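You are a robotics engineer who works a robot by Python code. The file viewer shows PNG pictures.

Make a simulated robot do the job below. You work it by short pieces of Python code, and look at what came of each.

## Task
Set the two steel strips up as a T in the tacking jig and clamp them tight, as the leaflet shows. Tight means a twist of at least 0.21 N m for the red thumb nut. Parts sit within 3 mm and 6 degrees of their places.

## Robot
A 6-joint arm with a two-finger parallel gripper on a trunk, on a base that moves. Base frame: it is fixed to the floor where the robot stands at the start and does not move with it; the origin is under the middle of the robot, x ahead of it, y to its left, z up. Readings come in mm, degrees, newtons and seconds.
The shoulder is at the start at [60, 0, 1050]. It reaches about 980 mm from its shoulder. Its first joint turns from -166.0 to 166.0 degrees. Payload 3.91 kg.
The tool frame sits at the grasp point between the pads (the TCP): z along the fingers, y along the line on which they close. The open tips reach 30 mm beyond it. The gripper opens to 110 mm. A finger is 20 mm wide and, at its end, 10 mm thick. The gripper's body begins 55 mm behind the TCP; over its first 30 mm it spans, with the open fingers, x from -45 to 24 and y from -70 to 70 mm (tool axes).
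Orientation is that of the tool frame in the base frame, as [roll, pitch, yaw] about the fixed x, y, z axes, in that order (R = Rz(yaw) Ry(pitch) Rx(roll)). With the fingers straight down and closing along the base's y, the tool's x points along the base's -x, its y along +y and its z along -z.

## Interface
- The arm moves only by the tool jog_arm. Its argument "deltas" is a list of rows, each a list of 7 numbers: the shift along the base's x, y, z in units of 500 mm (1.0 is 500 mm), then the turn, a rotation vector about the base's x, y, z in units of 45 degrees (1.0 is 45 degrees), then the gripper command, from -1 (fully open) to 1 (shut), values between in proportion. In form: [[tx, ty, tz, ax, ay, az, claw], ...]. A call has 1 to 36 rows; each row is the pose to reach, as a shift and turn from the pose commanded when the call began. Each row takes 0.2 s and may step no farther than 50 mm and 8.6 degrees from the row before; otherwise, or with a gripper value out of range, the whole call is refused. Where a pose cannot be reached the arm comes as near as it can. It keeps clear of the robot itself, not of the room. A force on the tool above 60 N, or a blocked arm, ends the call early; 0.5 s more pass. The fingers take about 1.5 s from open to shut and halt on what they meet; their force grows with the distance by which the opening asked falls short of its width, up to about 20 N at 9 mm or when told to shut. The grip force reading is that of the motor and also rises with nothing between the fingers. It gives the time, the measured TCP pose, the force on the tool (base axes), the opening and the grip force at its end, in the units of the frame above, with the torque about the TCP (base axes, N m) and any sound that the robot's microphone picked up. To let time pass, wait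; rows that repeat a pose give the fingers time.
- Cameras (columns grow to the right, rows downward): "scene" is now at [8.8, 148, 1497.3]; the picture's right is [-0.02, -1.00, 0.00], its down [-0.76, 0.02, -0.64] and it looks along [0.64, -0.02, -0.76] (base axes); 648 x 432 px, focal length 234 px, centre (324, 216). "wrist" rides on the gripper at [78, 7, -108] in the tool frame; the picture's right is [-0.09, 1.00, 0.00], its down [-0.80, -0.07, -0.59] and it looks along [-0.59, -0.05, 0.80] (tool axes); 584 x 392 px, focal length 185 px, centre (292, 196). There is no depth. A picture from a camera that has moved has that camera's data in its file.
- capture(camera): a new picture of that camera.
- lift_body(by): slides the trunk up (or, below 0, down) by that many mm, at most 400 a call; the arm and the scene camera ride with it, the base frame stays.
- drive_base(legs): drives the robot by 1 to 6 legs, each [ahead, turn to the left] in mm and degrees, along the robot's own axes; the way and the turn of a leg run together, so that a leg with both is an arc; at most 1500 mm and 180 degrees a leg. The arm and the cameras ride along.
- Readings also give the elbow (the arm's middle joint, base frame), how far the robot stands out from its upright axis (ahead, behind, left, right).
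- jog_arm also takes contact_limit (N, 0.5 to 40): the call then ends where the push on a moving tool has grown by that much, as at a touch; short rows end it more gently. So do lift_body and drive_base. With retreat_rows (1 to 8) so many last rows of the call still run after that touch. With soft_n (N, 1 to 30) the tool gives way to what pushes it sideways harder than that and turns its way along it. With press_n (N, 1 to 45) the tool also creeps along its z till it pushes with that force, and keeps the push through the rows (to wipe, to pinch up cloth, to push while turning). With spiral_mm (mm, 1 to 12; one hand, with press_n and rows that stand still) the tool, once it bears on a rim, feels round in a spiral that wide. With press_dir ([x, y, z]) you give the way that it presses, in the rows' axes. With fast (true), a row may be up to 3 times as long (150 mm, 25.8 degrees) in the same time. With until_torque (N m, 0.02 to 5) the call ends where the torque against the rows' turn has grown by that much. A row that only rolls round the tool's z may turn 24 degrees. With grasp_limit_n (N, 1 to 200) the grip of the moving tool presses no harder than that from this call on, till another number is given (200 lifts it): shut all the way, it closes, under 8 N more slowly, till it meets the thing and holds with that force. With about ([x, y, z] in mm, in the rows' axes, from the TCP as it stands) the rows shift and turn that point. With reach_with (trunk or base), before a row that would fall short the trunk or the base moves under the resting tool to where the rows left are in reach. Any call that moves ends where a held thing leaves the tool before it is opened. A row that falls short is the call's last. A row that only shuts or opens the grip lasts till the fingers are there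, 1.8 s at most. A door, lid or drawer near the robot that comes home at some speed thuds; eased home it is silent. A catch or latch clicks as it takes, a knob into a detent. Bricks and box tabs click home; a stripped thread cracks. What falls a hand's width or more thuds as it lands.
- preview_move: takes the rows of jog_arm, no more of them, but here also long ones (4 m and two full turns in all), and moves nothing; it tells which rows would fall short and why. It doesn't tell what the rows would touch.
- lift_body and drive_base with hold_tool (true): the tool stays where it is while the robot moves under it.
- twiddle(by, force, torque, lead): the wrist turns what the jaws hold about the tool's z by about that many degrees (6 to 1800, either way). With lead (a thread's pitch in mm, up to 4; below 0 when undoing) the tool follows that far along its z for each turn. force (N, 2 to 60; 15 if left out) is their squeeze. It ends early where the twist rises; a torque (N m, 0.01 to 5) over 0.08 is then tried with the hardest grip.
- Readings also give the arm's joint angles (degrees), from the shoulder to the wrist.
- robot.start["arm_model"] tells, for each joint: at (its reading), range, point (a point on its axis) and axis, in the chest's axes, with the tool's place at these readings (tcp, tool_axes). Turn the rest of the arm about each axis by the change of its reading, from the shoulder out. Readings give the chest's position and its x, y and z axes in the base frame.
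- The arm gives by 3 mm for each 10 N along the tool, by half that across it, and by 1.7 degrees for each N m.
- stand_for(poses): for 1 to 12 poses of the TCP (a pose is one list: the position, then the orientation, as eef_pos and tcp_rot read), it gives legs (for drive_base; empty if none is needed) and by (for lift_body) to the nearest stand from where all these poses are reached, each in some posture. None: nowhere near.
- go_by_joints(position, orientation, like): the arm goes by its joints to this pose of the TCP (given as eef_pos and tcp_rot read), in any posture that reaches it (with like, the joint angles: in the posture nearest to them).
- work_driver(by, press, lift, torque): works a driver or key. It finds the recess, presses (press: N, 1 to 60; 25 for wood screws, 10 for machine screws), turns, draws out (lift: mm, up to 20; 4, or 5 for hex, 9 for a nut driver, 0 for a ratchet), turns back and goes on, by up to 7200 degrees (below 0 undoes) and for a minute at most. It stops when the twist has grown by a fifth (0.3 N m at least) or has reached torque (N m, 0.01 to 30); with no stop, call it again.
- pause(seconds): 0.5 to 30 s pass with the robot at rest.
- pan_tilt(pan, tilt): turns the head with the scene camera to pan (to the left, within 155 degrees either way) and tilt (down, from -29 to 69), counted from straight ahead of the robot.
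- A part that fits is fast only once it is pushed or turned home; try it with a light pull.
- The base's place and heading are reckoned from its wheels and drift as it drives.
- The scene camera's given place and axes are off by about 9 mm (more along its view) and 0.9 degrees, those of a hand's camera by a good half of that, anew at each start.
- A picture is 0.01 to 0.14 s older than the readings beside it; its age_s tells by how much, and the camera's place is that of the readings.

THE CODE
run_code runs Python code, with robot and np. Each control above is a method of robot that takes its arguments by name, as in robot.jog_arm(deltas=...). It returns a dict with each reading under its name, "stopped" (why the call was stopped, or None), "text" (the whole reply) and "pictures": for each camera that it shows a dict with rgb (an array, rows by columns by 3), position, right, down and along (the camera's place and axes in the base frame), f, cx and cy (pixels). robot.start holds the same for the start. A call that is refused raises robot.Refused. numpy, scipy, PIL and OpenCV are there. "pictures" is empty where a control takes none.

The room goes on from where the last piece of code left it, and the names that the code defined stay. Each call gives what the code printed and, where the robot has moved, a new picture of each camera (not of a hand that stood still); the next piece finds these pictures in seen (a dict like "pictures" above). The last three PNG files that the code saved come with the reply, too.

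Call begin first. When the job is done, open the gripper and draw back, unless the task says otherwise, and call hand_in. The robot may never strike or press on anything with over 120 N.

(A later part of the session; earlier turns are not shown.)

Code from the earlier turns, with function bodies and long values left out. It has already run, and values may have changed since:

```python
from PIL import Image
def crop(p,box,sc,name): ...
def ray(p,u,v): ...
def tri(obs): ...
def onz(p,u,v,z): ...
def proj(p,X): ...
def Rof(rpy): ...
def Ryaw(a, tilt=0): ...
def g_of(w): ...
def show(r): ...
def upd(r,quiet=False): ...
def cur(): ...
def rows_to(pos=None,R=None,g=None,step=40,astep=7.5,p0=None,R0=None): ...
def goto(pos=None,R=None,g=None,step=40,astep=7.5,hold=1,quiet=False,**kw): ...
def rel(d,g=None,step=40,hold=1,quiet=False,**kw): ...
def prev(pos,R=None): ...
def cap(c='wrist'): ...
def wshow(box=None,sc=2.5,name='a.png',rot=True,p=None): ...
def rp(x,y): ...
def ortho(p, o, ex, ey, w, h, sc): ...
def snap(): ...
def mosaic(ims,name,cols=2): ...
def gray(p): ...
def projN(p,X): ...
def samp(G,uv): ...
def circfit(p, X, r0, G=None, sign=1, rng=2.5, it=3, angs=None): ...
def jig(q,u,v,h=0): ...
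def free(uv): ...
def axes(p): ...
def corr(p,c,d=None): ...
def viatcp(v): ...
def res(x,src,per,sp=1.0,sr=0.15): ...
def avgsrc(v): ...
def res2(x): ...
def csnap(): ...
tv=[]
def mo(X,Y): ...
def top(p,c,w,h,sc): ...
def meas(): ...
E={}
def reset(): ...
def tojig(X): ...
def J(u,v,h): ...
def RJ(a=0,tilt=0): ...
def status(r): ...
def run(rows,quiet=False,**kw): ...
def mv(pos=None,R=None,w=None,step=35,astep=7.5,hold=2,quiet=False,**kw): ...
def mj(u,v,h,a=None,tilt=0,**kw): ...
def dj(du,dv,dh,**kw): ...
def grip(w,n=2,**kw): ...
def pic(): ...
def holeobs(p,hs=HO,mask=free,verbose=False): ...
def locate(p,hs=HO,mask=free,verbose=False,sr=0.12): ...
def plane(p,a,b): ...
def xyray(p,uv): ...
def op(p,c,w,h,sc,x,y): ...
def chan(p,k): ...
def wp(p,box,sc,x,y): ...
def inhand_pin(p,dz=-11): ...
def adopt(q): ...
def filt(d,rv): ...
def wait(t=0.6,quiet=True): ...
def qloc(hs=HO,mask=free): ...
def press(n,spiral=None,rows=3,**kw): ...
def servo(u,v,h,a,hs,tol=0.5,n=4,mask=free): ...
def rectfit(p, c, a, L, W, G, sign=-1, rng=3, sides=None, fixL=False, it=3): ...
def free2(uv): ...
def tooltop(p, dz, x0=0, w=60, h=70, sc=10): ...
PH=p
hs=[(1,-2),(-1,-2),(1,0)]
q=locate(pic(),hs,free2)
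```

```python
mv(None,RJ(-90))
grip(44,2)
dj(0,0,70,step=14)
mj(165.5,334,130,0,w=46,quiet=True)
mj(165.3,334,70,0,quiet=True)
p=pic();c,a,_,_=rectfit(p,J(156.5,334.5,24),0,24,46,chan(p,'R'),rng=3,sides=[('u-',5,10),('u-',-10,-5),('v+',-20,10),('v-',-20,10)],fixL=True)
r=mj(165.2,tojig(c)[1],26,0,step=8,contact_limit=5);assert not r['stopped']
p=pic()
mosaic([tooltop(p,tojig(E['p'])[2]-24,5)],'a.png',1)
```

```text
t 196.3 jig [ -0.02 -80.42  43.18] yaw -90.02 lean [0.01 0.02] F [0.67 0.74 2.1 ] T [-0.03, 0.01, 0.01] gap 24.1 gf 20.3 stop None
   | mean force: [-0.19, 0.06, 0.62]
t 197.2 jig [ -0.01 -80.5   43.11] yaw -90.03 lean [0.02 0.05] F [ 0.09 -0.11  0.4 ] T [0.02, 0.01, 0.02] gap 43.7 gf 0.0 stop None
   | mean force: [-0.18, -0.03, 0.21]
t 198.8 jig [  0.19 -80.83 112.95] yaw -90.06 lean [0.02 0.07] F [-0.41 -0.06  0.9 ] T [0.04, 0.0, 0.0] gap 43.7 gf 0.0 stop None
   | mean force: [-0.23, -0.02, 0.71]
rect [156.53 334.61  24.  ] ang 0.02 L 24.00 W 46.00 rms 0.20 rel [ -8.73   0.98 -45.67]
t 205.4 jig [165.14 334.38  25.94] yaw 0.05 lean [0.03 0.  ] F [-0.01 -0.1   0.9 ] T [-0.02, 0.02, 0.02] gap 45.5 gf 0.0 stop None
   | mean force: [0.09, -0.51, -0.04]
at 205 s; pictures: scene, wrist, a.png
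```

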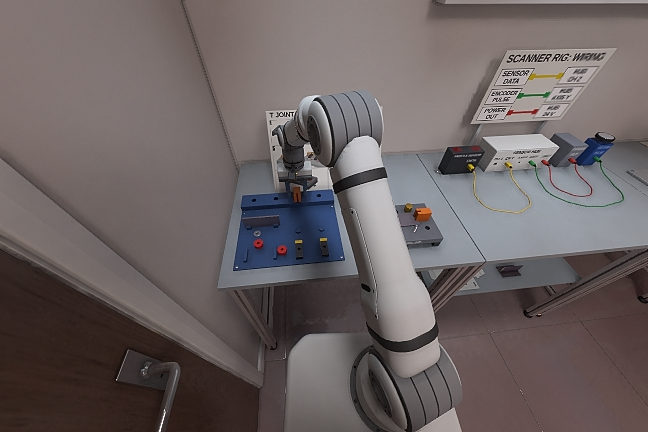

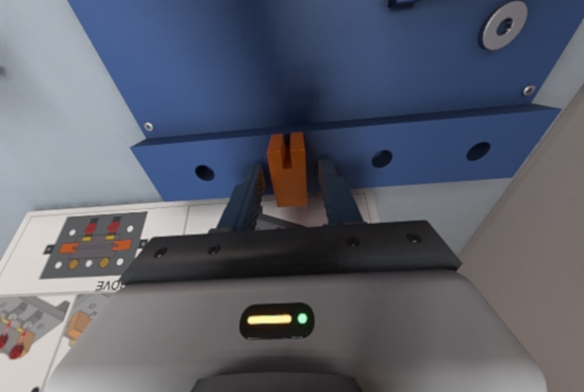

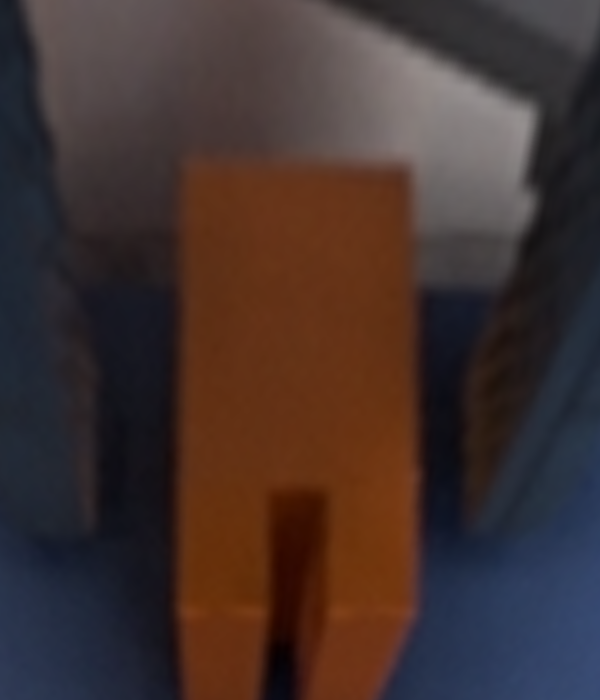

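```python
grip(0,3)
r=dj(0,0,12,step=3,contact_limit=10);assert not r['stopped']
r=dj(0,0,20,step=4,contact_limit=10);assert not r['stopped']
mj(165,334,130,0,quiet=True)
mj(0,79.3,130,90,step=25,quiet=True)
mj(0,79.3,75,90)
hs=[(1,2),(-1,2),(1,0)]
q=locate(pic(),hs,free2,verbose=True);adopt(q)
mosaic([tooltop(q,2.0,5),tooltop(PH,2.2,5)],'b.png',2)
```

```text
t 206.7 jig [165.09 334.32  25.89] yaw 0.08 lean [0.07 0.  ] F [ 0.08 -0.21 -0.8 ] T [0.0, 0.0, 0.01] gap 23.9 gf 20.3 stop None
   | mean force: [-0.01, -0.14, -0.12]
t 208.1 jig [165.23 334.32  38.04] yaw 0.10 lean [0.09 0.01] F [ 0.43  0.36 -1.3 ] T [0.02, 0.0, -0.06] gap 23.9 gf 19.6 stop None
   | mean force: [0.15, -0.1, -1.24]
t 209.7 jig [165.09 334.52  58.08] yaw 0.11 lean [0.1  0.01] F [-0.18  0.22 -1.3 ] T [0.0, 0.0, 0.01] gap 23.9 gf 19.4 stop None
   | mean force: [0.09, -0.24, -1.56]
t 214.9 jig [ 0.05 79.4  75.41] yaw 89.92 lean [ 0.07 -0.1 ] F [-0.13 -0.29 -1.8 ] T [-0.01, 0.0, -0.01] gap 23.9 gf 19.8 stop None
   | mean force: [-0.02, 0.24, -1.54]
(1, 2) [40.23 79.18  0.  ] 7.69 0.15
(-1, 2) [-39.94  79.13   0.  ] 7.6 0.18
(1, 0) [40.08 -0.78  0.  ] 7.88 0.05
locate n 3 shift [-0.13  0.74  0.04  0.01  0.02 -0.  ] rms 0.065 tcp jig [-0.03 80.17 75.47]
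at 215 s; pictures: scene, wrist, b.png
```

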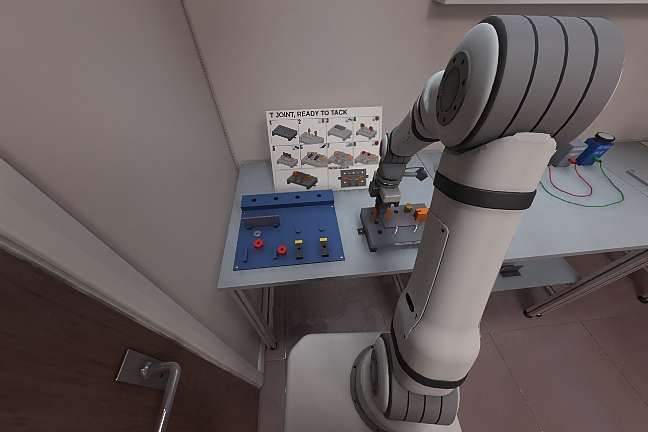

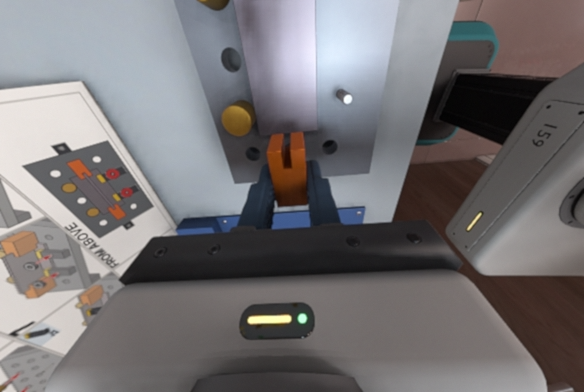

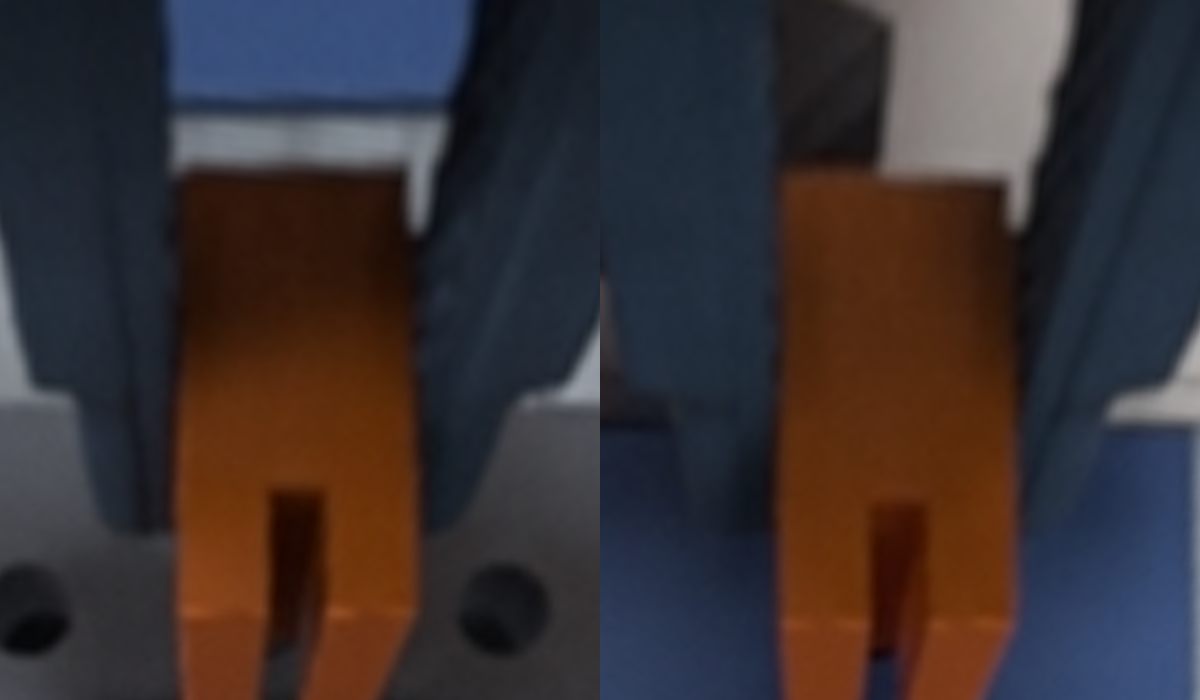

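```python
q=servo(0,79.3,62,90,hs,mask=free2)
r=mj(0,79.3,39,step=2,contact_limit=4,hold=0)
q=locate(pic(),hs,free2);adopt(q)
if tojig(E['p'])[2]>45:
    press(8,2.5);q=locate(pic(),hs,free2);adopt(q)
wshow((200,60,390,240),5,'a.png',p=q);
```

```text
servo err [ 1.39 -0.2   0.28]
  servo err [-0.8   0.1  -0.27]
  servo err [ 0.32  0.06 -0.05]
t 219.9 jig [ 0.17 79.58 42.66] yaw 90.11 lean [0.33 0.07] F [ 3.02  0.13 -0.1 ] T [0.02, -0.13, 0.0] gap 23.9 gf 20.2 stop stopped in row 12: the force on the tool changed by as much as was asked; the commanded pose now lies on the row's line, as far along as the tool got
   | stopped in row 12: the force on the tool changed by as much as was asked; the commanded pose now lies on the row's line, as far along as the tool got
locate n 3 shift [-0.31 -0.63  0.05 -0.03  0.    0.02] rms 0.063 tcp jig [-0.22 78.92 42.67]
at 220 s; pictures: scene, wrist, a.png
```

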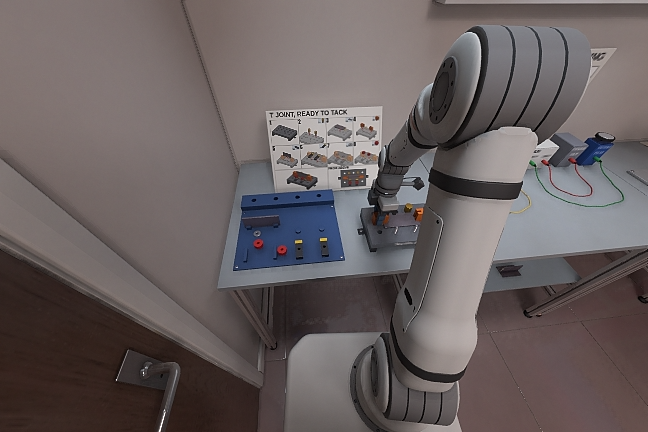

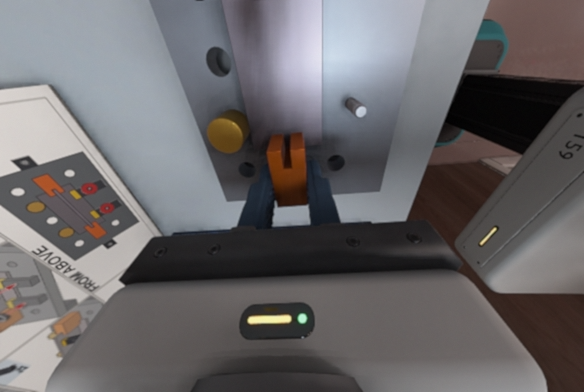

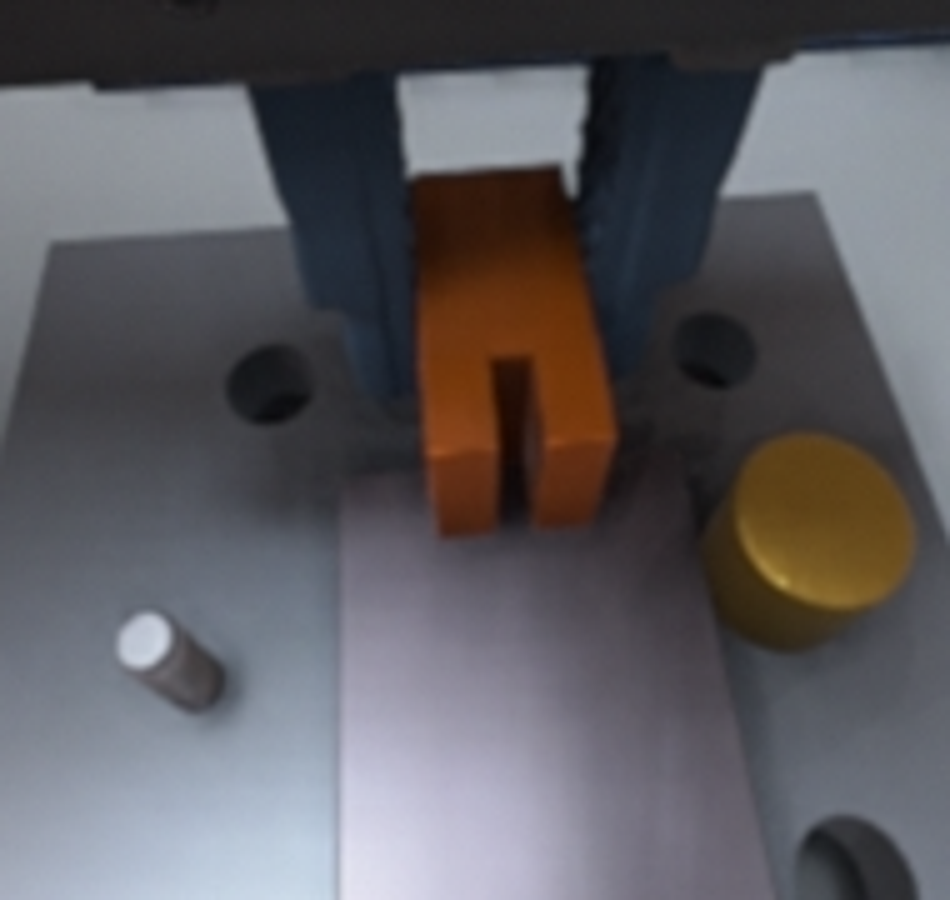

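```python
dj(0.5,0,0)
grip(44,2)
dj(0,0,70,step=14)
mj(60,0,115,0,w=100)
hs=[(-1,2),(-1,-2),(1,0)]
q=locate(pic(),hs,free2);adopt(q);JP=q
Image.fromarray(top(q,J(0,0,40.7),210,70,7)).save('b.png')
```

```text
t 220.6 jig [ 0.26 79.   42.67] yaw 90.13 lean [0.32 0.04] F [ 2.24  0.3  -1.7 ] T [0.04, -0.09, -0.01] gap 23.9 gf 19.7 stop None
   | mean force: [2.62, 0.27, -1.33]
t 221.6 jig [ 0.26 78.95 42.6 ] yaw 90.12 lean [0.29 0.04] F [ 0.13  0.29 -0.7 ] T [0.01, -0.03, -0.04] gap 43.8 gf 0.1 stop None
   | mean force: [0.8, -0.14, -0.17]
t 223.1 jig [  0.37  78.53 112.19] yaw 90.10 lean [0.25 0.06] F [-0.8   0.07  0.4 ] T [0.02, 0.01, 0.02] gap 43.8 gf 0.0 stop None
   | mean force: [-0.01, 0.37, 0.04]
t 226.2 jig [ 59.91  -0.17 114.62] yaw -0.11 lean [0.02 0.15] F [ 0.28 -0.23  0.2 ] T [-0.02, -0.01, 0.02] gap 99.9 gf 0.0 stop None
   | mean force: [0.26, -0.14, -0.07]
locate n 3 shift [-0.47  1.16 -0.16  0.06  0.   -0.17] rms 0.038 tcp jig [ 59.52   0.91 114.45]
at 226 s; pictures: scene, wrist, b.png
```

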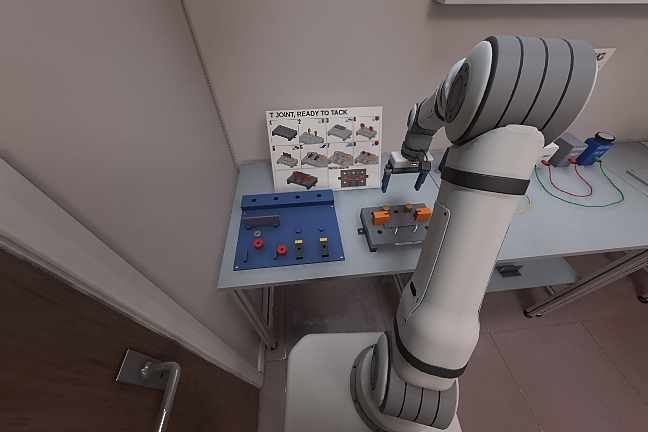

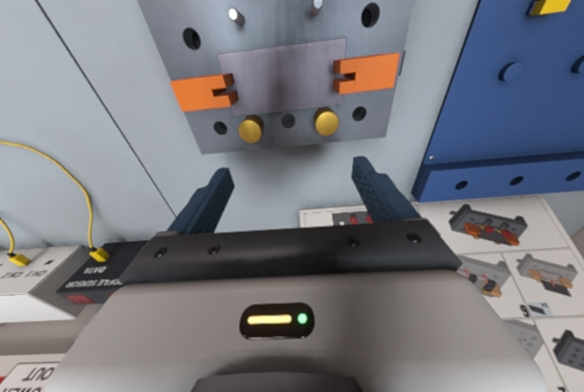

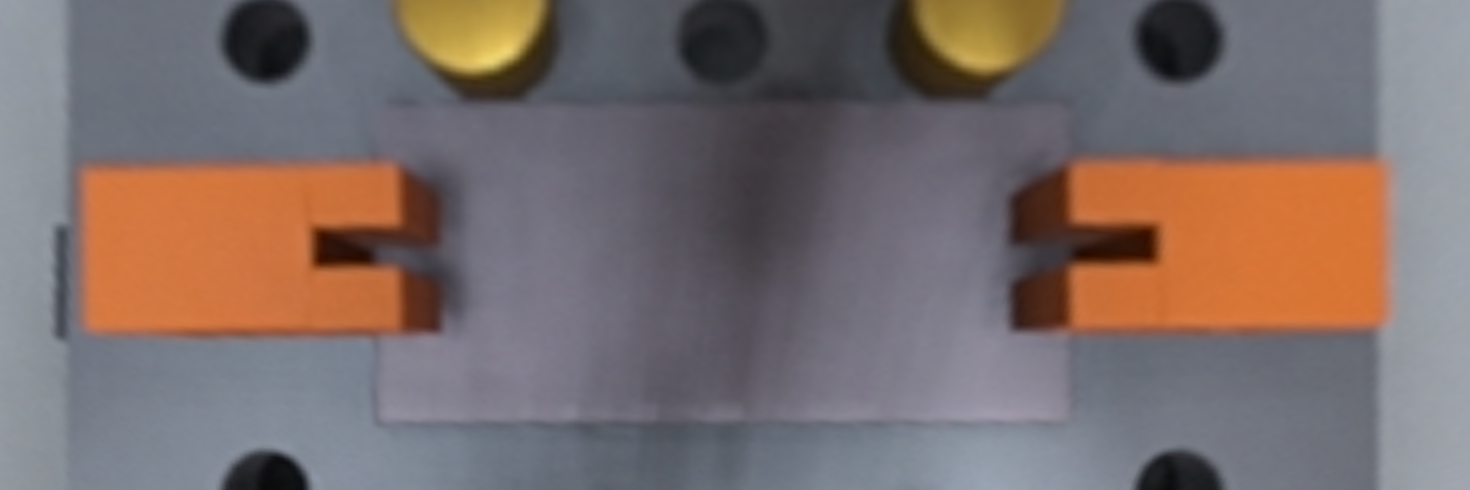

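```python
mj(56,457.5,120,90,w=40,quiet=True)
mj(56,457.5,65,90)
WA=pic()
mosaic([top(p,J(56,457.5,11),150,50,8) for p in (WA,tv[3],tv[4])],'a.png',1)
```

```text
t 231.1 jig [ 56.23 457.41  65.29] yaw 90.07 lean [-0.01 -0.02] F [-0.07  0.31  0.4 ] T [0.01, -0.02, 0.02] gap 40.6 gf 0.0 stop None
   | mean force: [0.19, 0.11, -0.34]
at 231 s; pictures: scene, wrist, a.png
```

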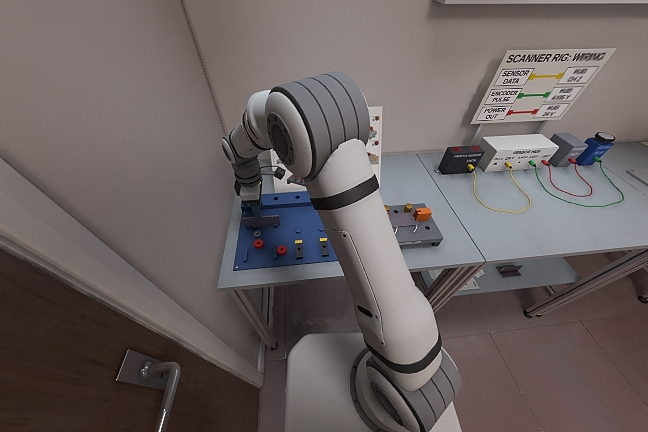

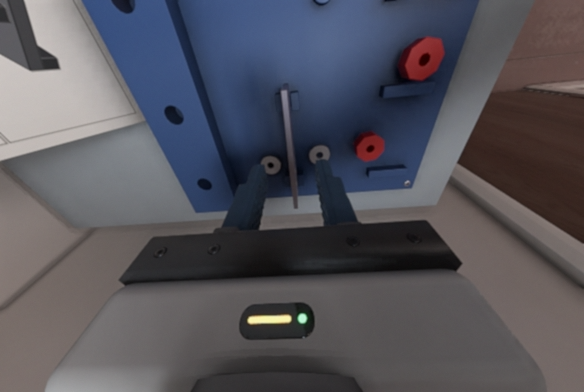

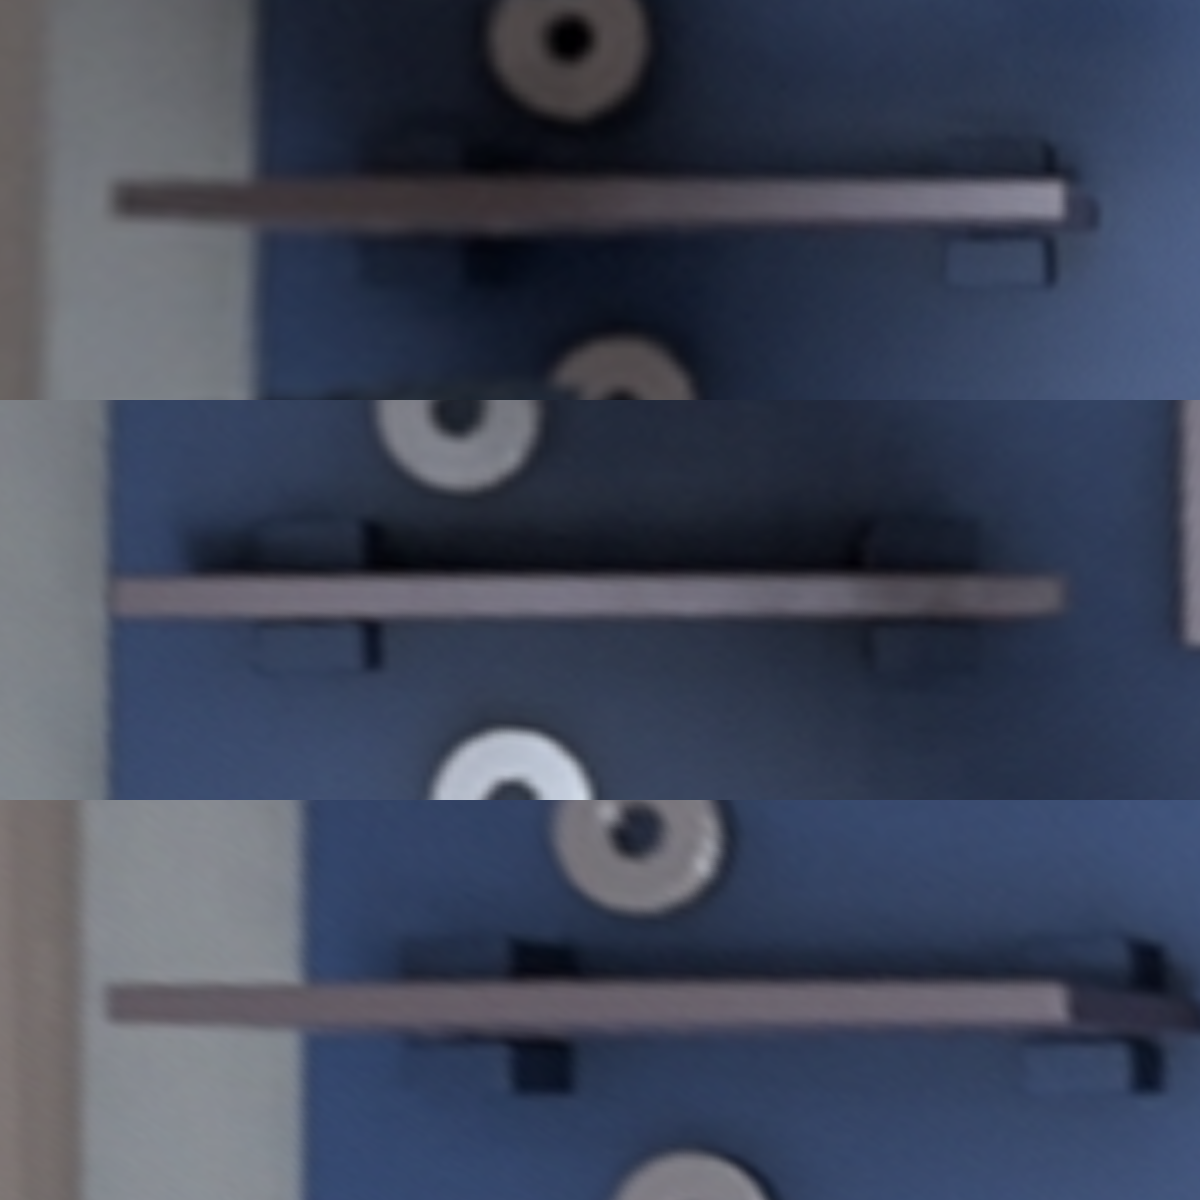

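```python
r=mj(56,458.9,13,90,step=8,contact_limit=5);assert not r['stopped']
p=pic()
mosaic([top(p,J(56,458.9,11),150,50,8)],'a.png',1)
```

```text
t 233.8 jig [ 56.08 458.79  13.  ] yaw 90.05 lean [-0.01  0.  ] F [ 1.28 -0.31  0.4 ] T [0.02, -0.01, 0.04] gap 40.6 gf 0.1 stop None
   | mean force: [-0.14, 0.08, -0.09]
at 234 s; pictures: scene, wrist, a.png
```

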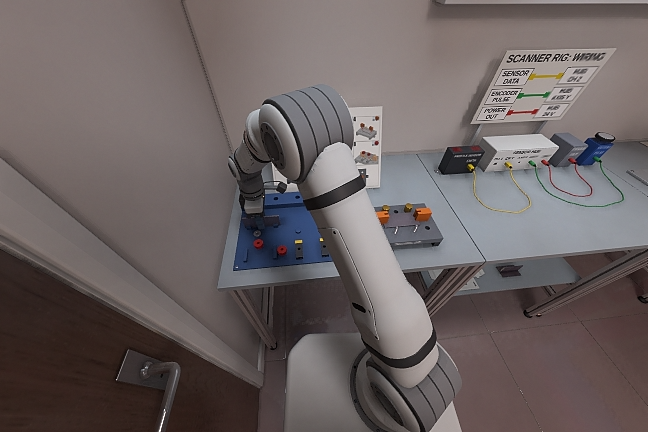

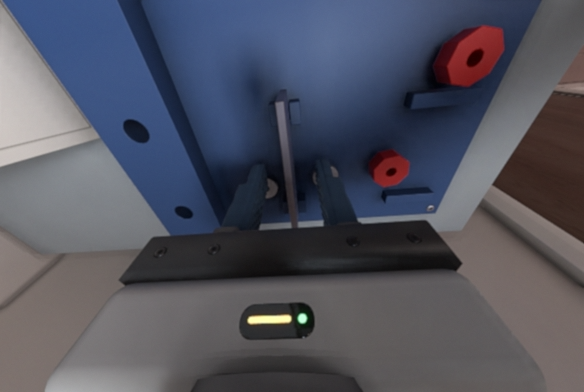

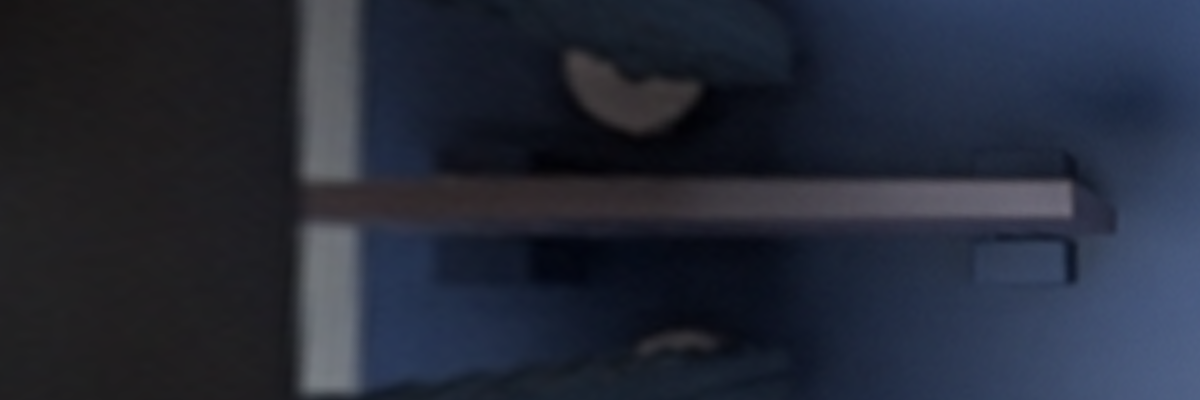

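```python
grip(0,3)
WG=pic()
r=dj(0,0,15,step=3,contact_limit=10);assert not r['stopped']
r=dj(0,0,35,step=8);
WH=pic()
mosaic([tooltop(WG,2,30,30,90,10),tooltop(WH,2,30,30,90,10),tooltop(WH,52,30,30,90,10)],'a.png',3)
```

```text
t 235.2 jig [ 56.19 458.76  12.93] yaw 90.05 lean [-0.01  0.01] F [0.32 0.17 0.7 ] T [0.11, -0.03, 0.01] gap 4.8 gf 19.6 stop None
   | mean force: [0.03, -0.19, 0.12]
t 236.8 jig [ 56.12 458.66  27.86] yaw 90.06 lean [-0.03  0.  ] F [ 0.03  0.3  -2.6 ] T [0.0, 0.01, -0.03] gap 4.8 gf 19.9 stop None
   | mean force: [-0.72, -0.15, -2.29]
t 238.5 jig [ 56.33 458.31  62.85] yaw 90.07 lean [-0.06 -0.  ] F [ 0.65  0.54 -2.1 ] T [-0.02, 0.03, 0.0] gap 4.8 gf 20.2 stop None
   | mean force: [0.09, 0.17, -2.24]
at 238 s; pictures: scene, wrist, a.png
```

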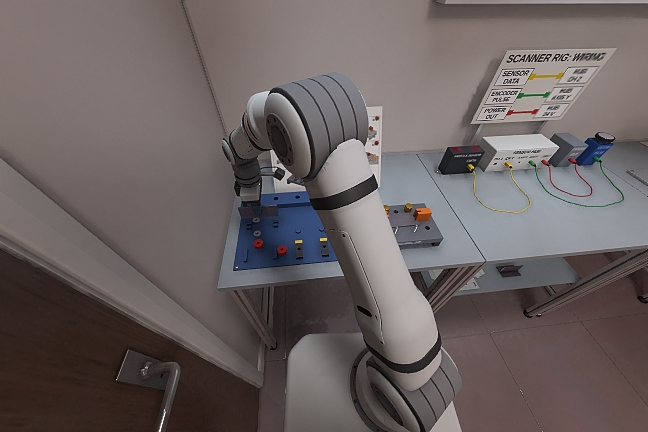

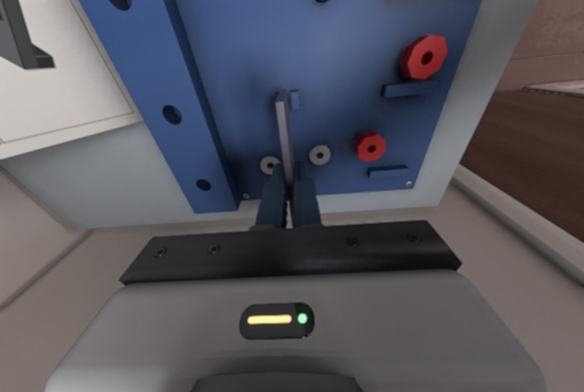

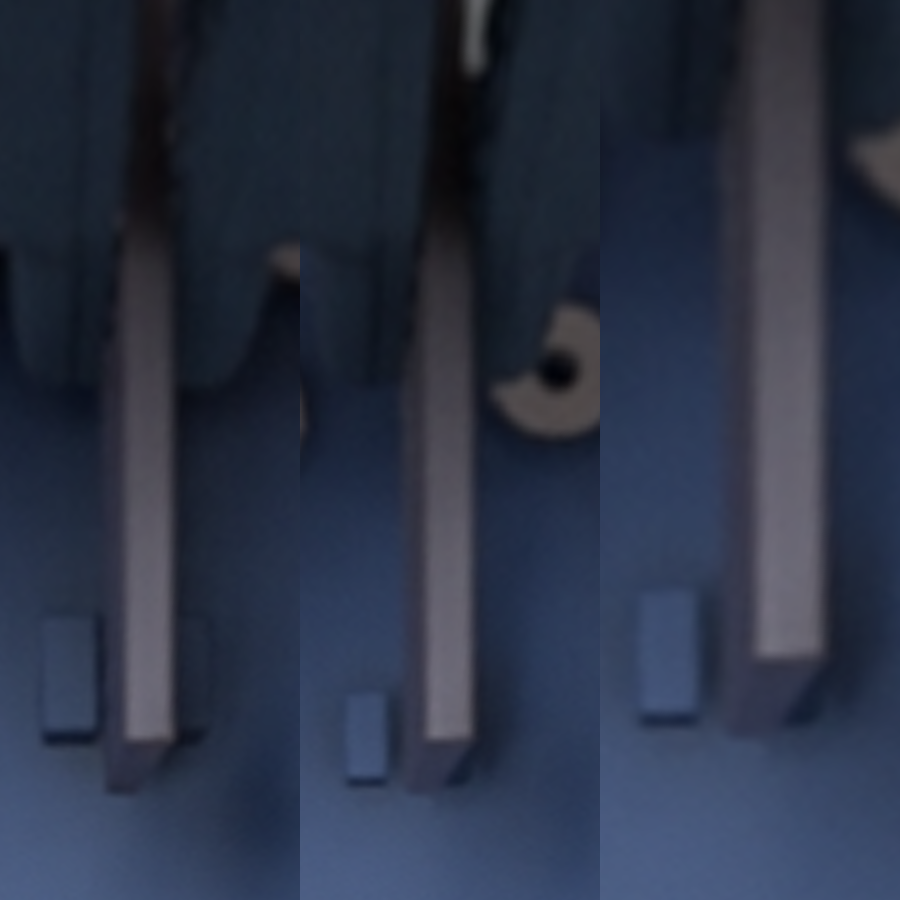

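```python
mj(56,458,140,90,quiet=True)
mj(0,-0.7,140,90,step=25,quiet=True)
mj(0,-0.7,104,90,step=12)
hs=[(1,-2),(-1,-2),(1,0)]
q=locate(pic(),hs,free2,verbose=True);adopt(q)
q=servo(0,-0.7,96,90,hs,tol=0.4,mask=free2,n=5)
Image.fromarray(top(q,J(0,-50,42),80,50,14)).save('b.png')
```

```text
t 245.3 jig [ -0.14  -0.43 103.84] yaw 90.03 lean [-0.02 -0.01] F [ 0.68 -0.26 -2.3 ] T [0.04, 0.05, 0.0] gap 4.8 gf 20.6 stop None
   | mean force: [-0.01, 0.34, -2.81]
(1, -2) [ 39.88 -80.45   0.  ] 7.81 0.06
(-1, -2) [-39.76 -80.41   0.  ] 7.7 0.05
(1, 0) [40.18 -0.74  0.  ] 7.65 0.16
locate n 3 shift [-0.16  0.41  0.69  0.    0.    0.05] rms 0.065 tcp jig [ -0.34   0.01 104.54]
  servo err [-0.28 -0.73 -0.6 ]
  servo err [0.45 0.5  0.3 ]
  servo err [0.65 0.58 0.19]
  servo err [-0.14 -0.35  0.21]
at 248 s; pictures: scene, wrist, b.png
```

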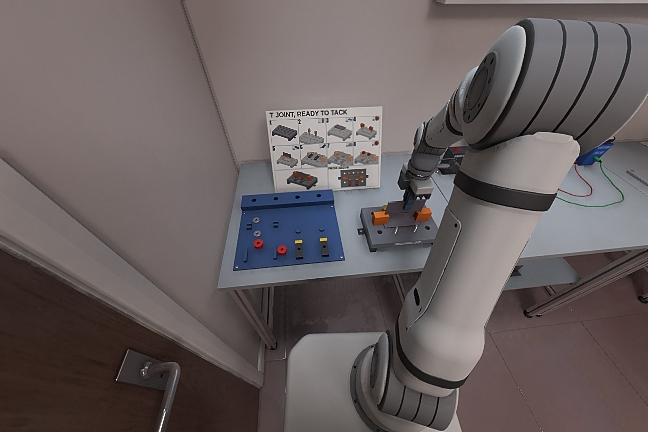

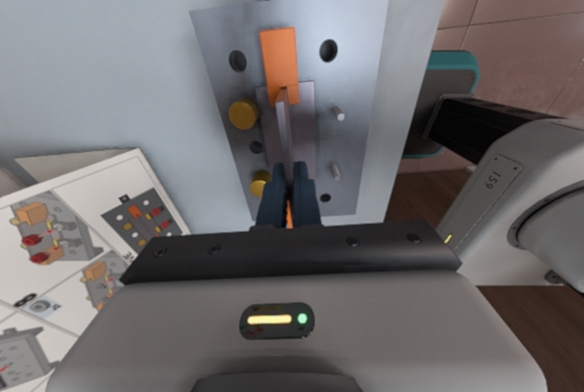

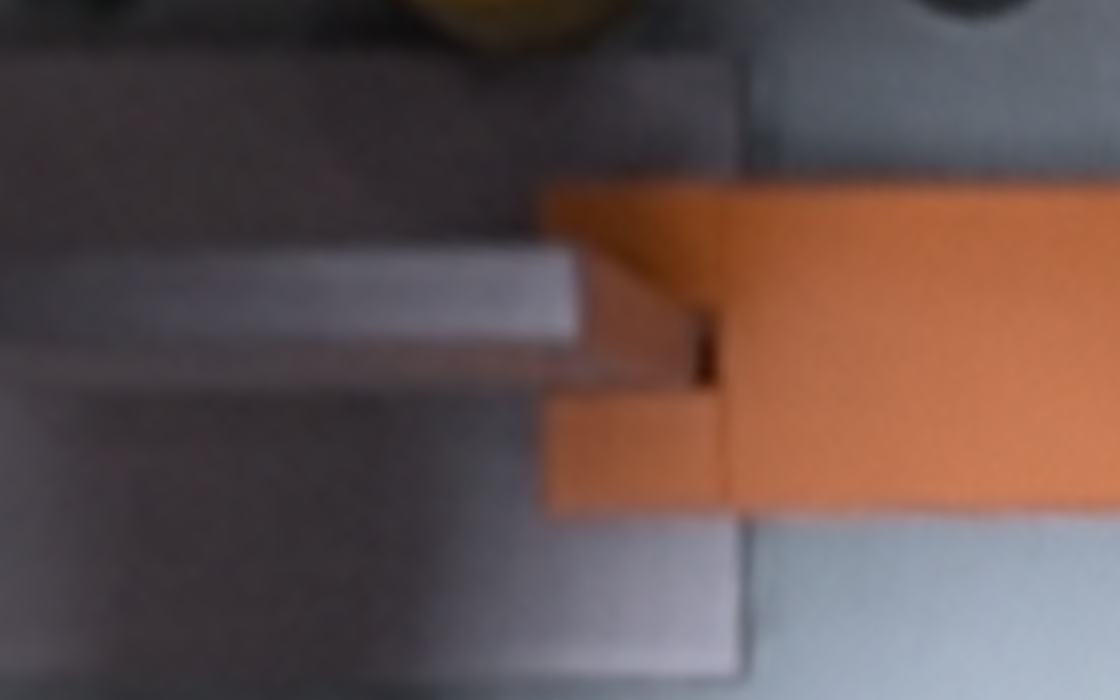

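```python
c0=tojig(E['p'])
r=dj(0.1,0,-10,step=1.0,contact_limit=2.5,hold=0)
q=locate(pic(),hs,free2);adopt(q)
Image.fromarray(top(q,J(0,-50,40.7),80,50,14)).save('b.png')
mosaic([tooltop(WH,2,30,30,90,10),tooltop(q,2,30,30,90,10)],'a.png',2)
```

```text
t 251.0 jig [ 0.09 -1.06 86.11] yaw 90.05 lean [-0.02 -0.04] F [-0.62 -0.15 -2.8 ] T [0.0, -0.01, 0.0] gap 4.8 gf 20.1 stop None
locate n 3 shift [ 0.61  0.38 -0.98 -0.03 -0.02  0.02] rms 0.055 tcp jig [ 0.74 -0.79 85.08]
at 251 s; pictures: scene, wrist, b.png, a.png
```

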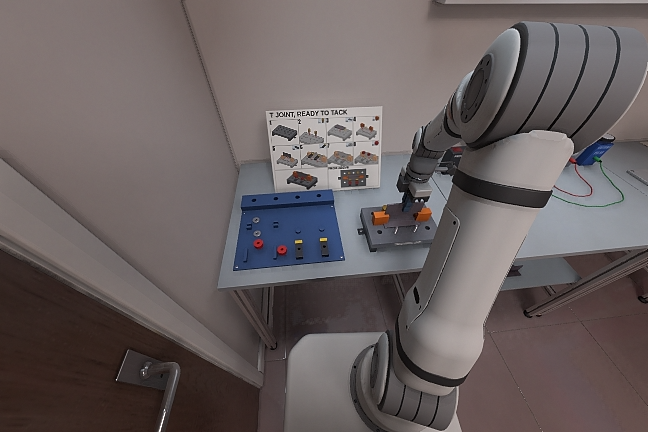

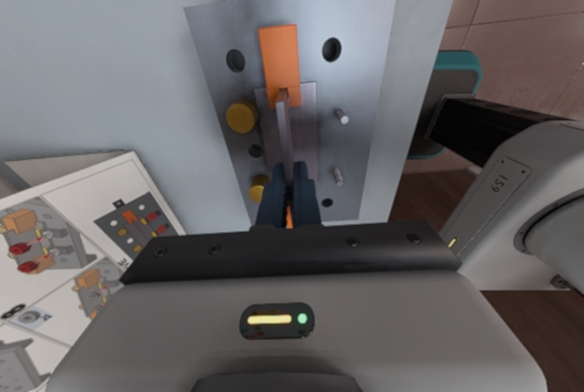

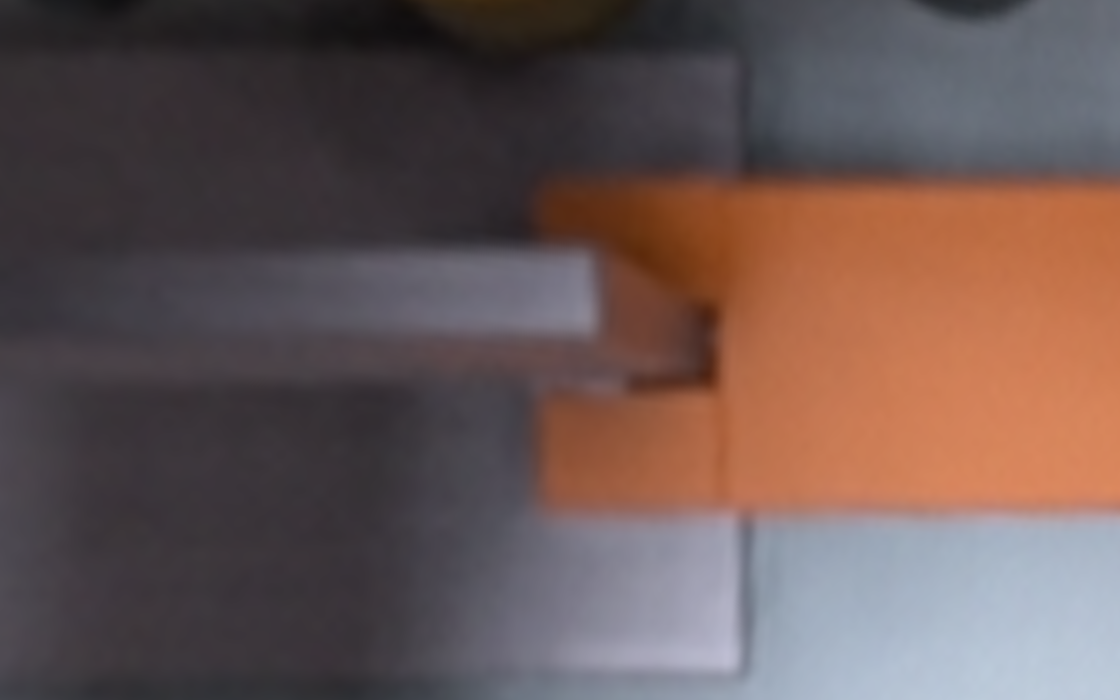

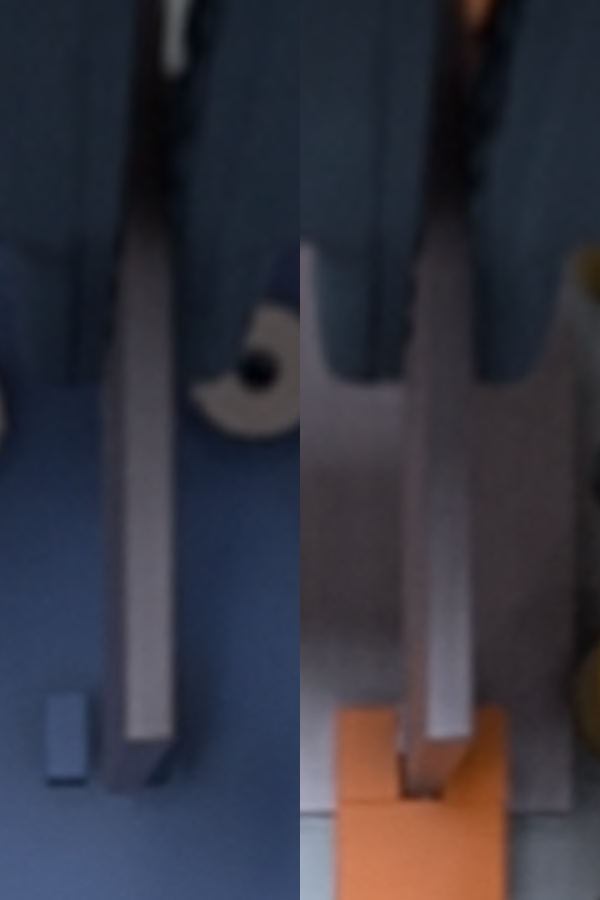

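```python
r=mj(0.2,-0.7,62,step=2.5,contact_limit=5,hold=0)
r=mj(0.2,-0.7,53,step=1,contact_limit=4,hold=0)
q=locate(pic(),hs,free2);adopt(q)
mosaic([tooltop(WH,2,30,30,90,10),tooltop(q,2,30,30,90,10)],'a.png',2)
```

```text
t 253.4 jig [ 0.16 -0.75 61.85] yaw 90.08 lean [-0.02 -0.07] F [ 1.2  -0.01 -1.8 ] T [-0.01, -0.01, -0.04] gap 4.8 gf 19.8 stop None
t 255.6 jig [-0.11 -1.48 57.22] yaw 90.10 lean [-0.09 -0.03] F [-0.34 -0.47 -2.3 ] T [0.01, -0.01, -0.01] gap 4.8 gf 20.3 stop stopped in row 8: the force on the tool changed by as much as was asked; the commanded pose now lies on the row's line, as far along as the tool got
   | stopped in row 8: the force on the tool changed by as much as was asked; the commanded pose now lies on the row's line, as far along as the tool got
locate n 2 shift [-0.14  0.41  0.23  0.02  0.   -0.03] rms 0.009 tcp jig [-0.19 -1.04 57.48]
at 256 s; pictures: scene, wrist, a.png
```

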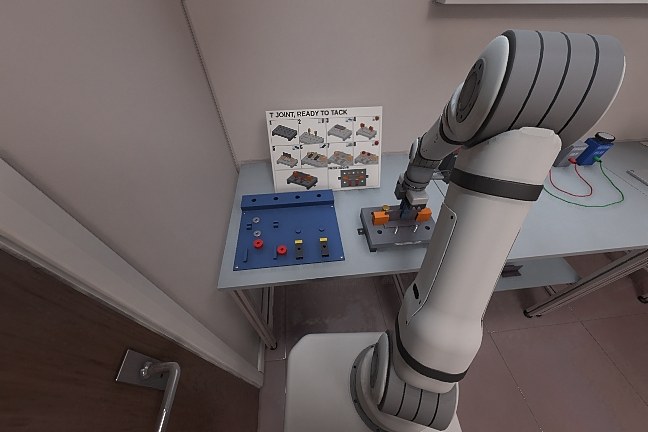

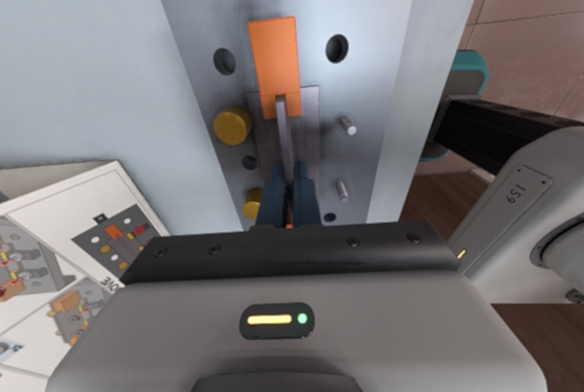

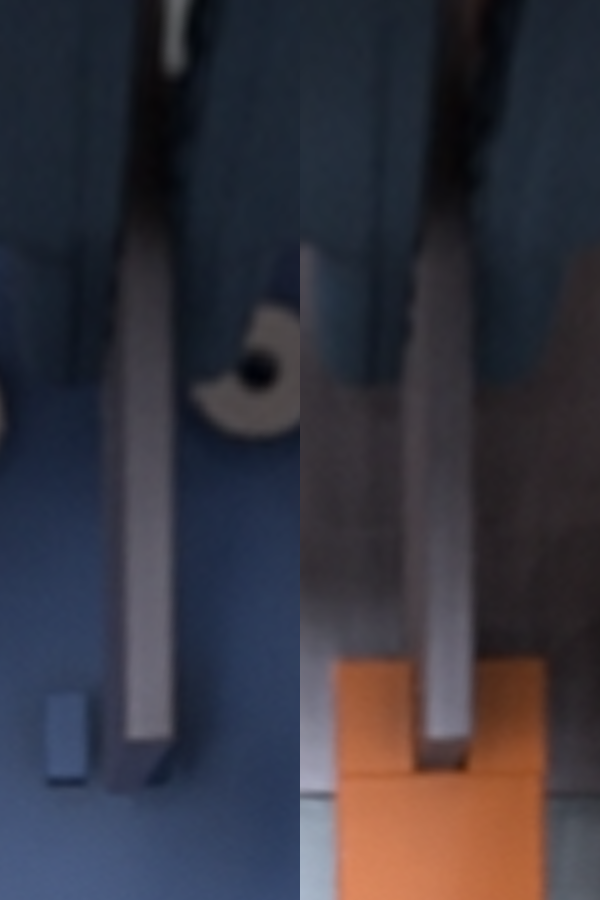

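```python
grip(30,2)
dj(0,0,65,step=13)
mj(30,0,135,0,w=100)
hs=[(-1,2),(-1,-2)]
q=locate(pic(),hs,free2);adopt(q)
wshow((150,0,430,180),5,'a.png',p=q)
mj(-58,200,135,90,w=60,quiet=True)
mv(J(-58,275,25),RJ(90,-20))
CA=pic()
wshow((150,30,430,240),5,'b.png',p=CA);
```

```text
t 256.5 jig [-0.17 -1.21 57.45] yaw 90.08 lean [-0.1  -0.01] F [-0.25  0.62 -0.1 ] T [0.02, 0.0, -0.01] gap 29.6 gf 0.0 stop None
   | mean force: [-0.18, -0.12, -0.24]
t 258.2 jig [ -0.31  -1.38 122.61] yaw 90.10 lean [-0.1  -0.01] F [0.91 0.12 0.6 ] T [-0.01, -0.01, 0.0] gap 29.6 gf 0.1 stop None
   | mean force: [-0.36, -0.36, 0.47]
t 261.3 jig [ 29.78   0.01 135.03] yaw -0.05 lean [ 0.1  -0.16] F [ 1.12 -1.    0.  ] T [-0.01, -0.02, 0.01] gap 99.5 gf 0.1 stop None
   | mean force: [-0.66, 0.0, 0.15]
locate n 2 shift [-0.1  -0.31 -0.32 -0.02  0.01 -0.13] rms 0.021 tcp jig [ 29.61  -0.5  134.7 ]
t 265.8 jig [-57.77 275.32  25.06] yaw 90.05 lean [ 0.02 19.6 ] F [ 1.07  0.71 -0.2 ] T [0.03, -0.03, 0.05] gap 59.5 gf 0.0 stop None
   | mean force: [0.15, 0.65, -0.24]
at 266 s; pictures: scene, wrist, a.png, b.png
```

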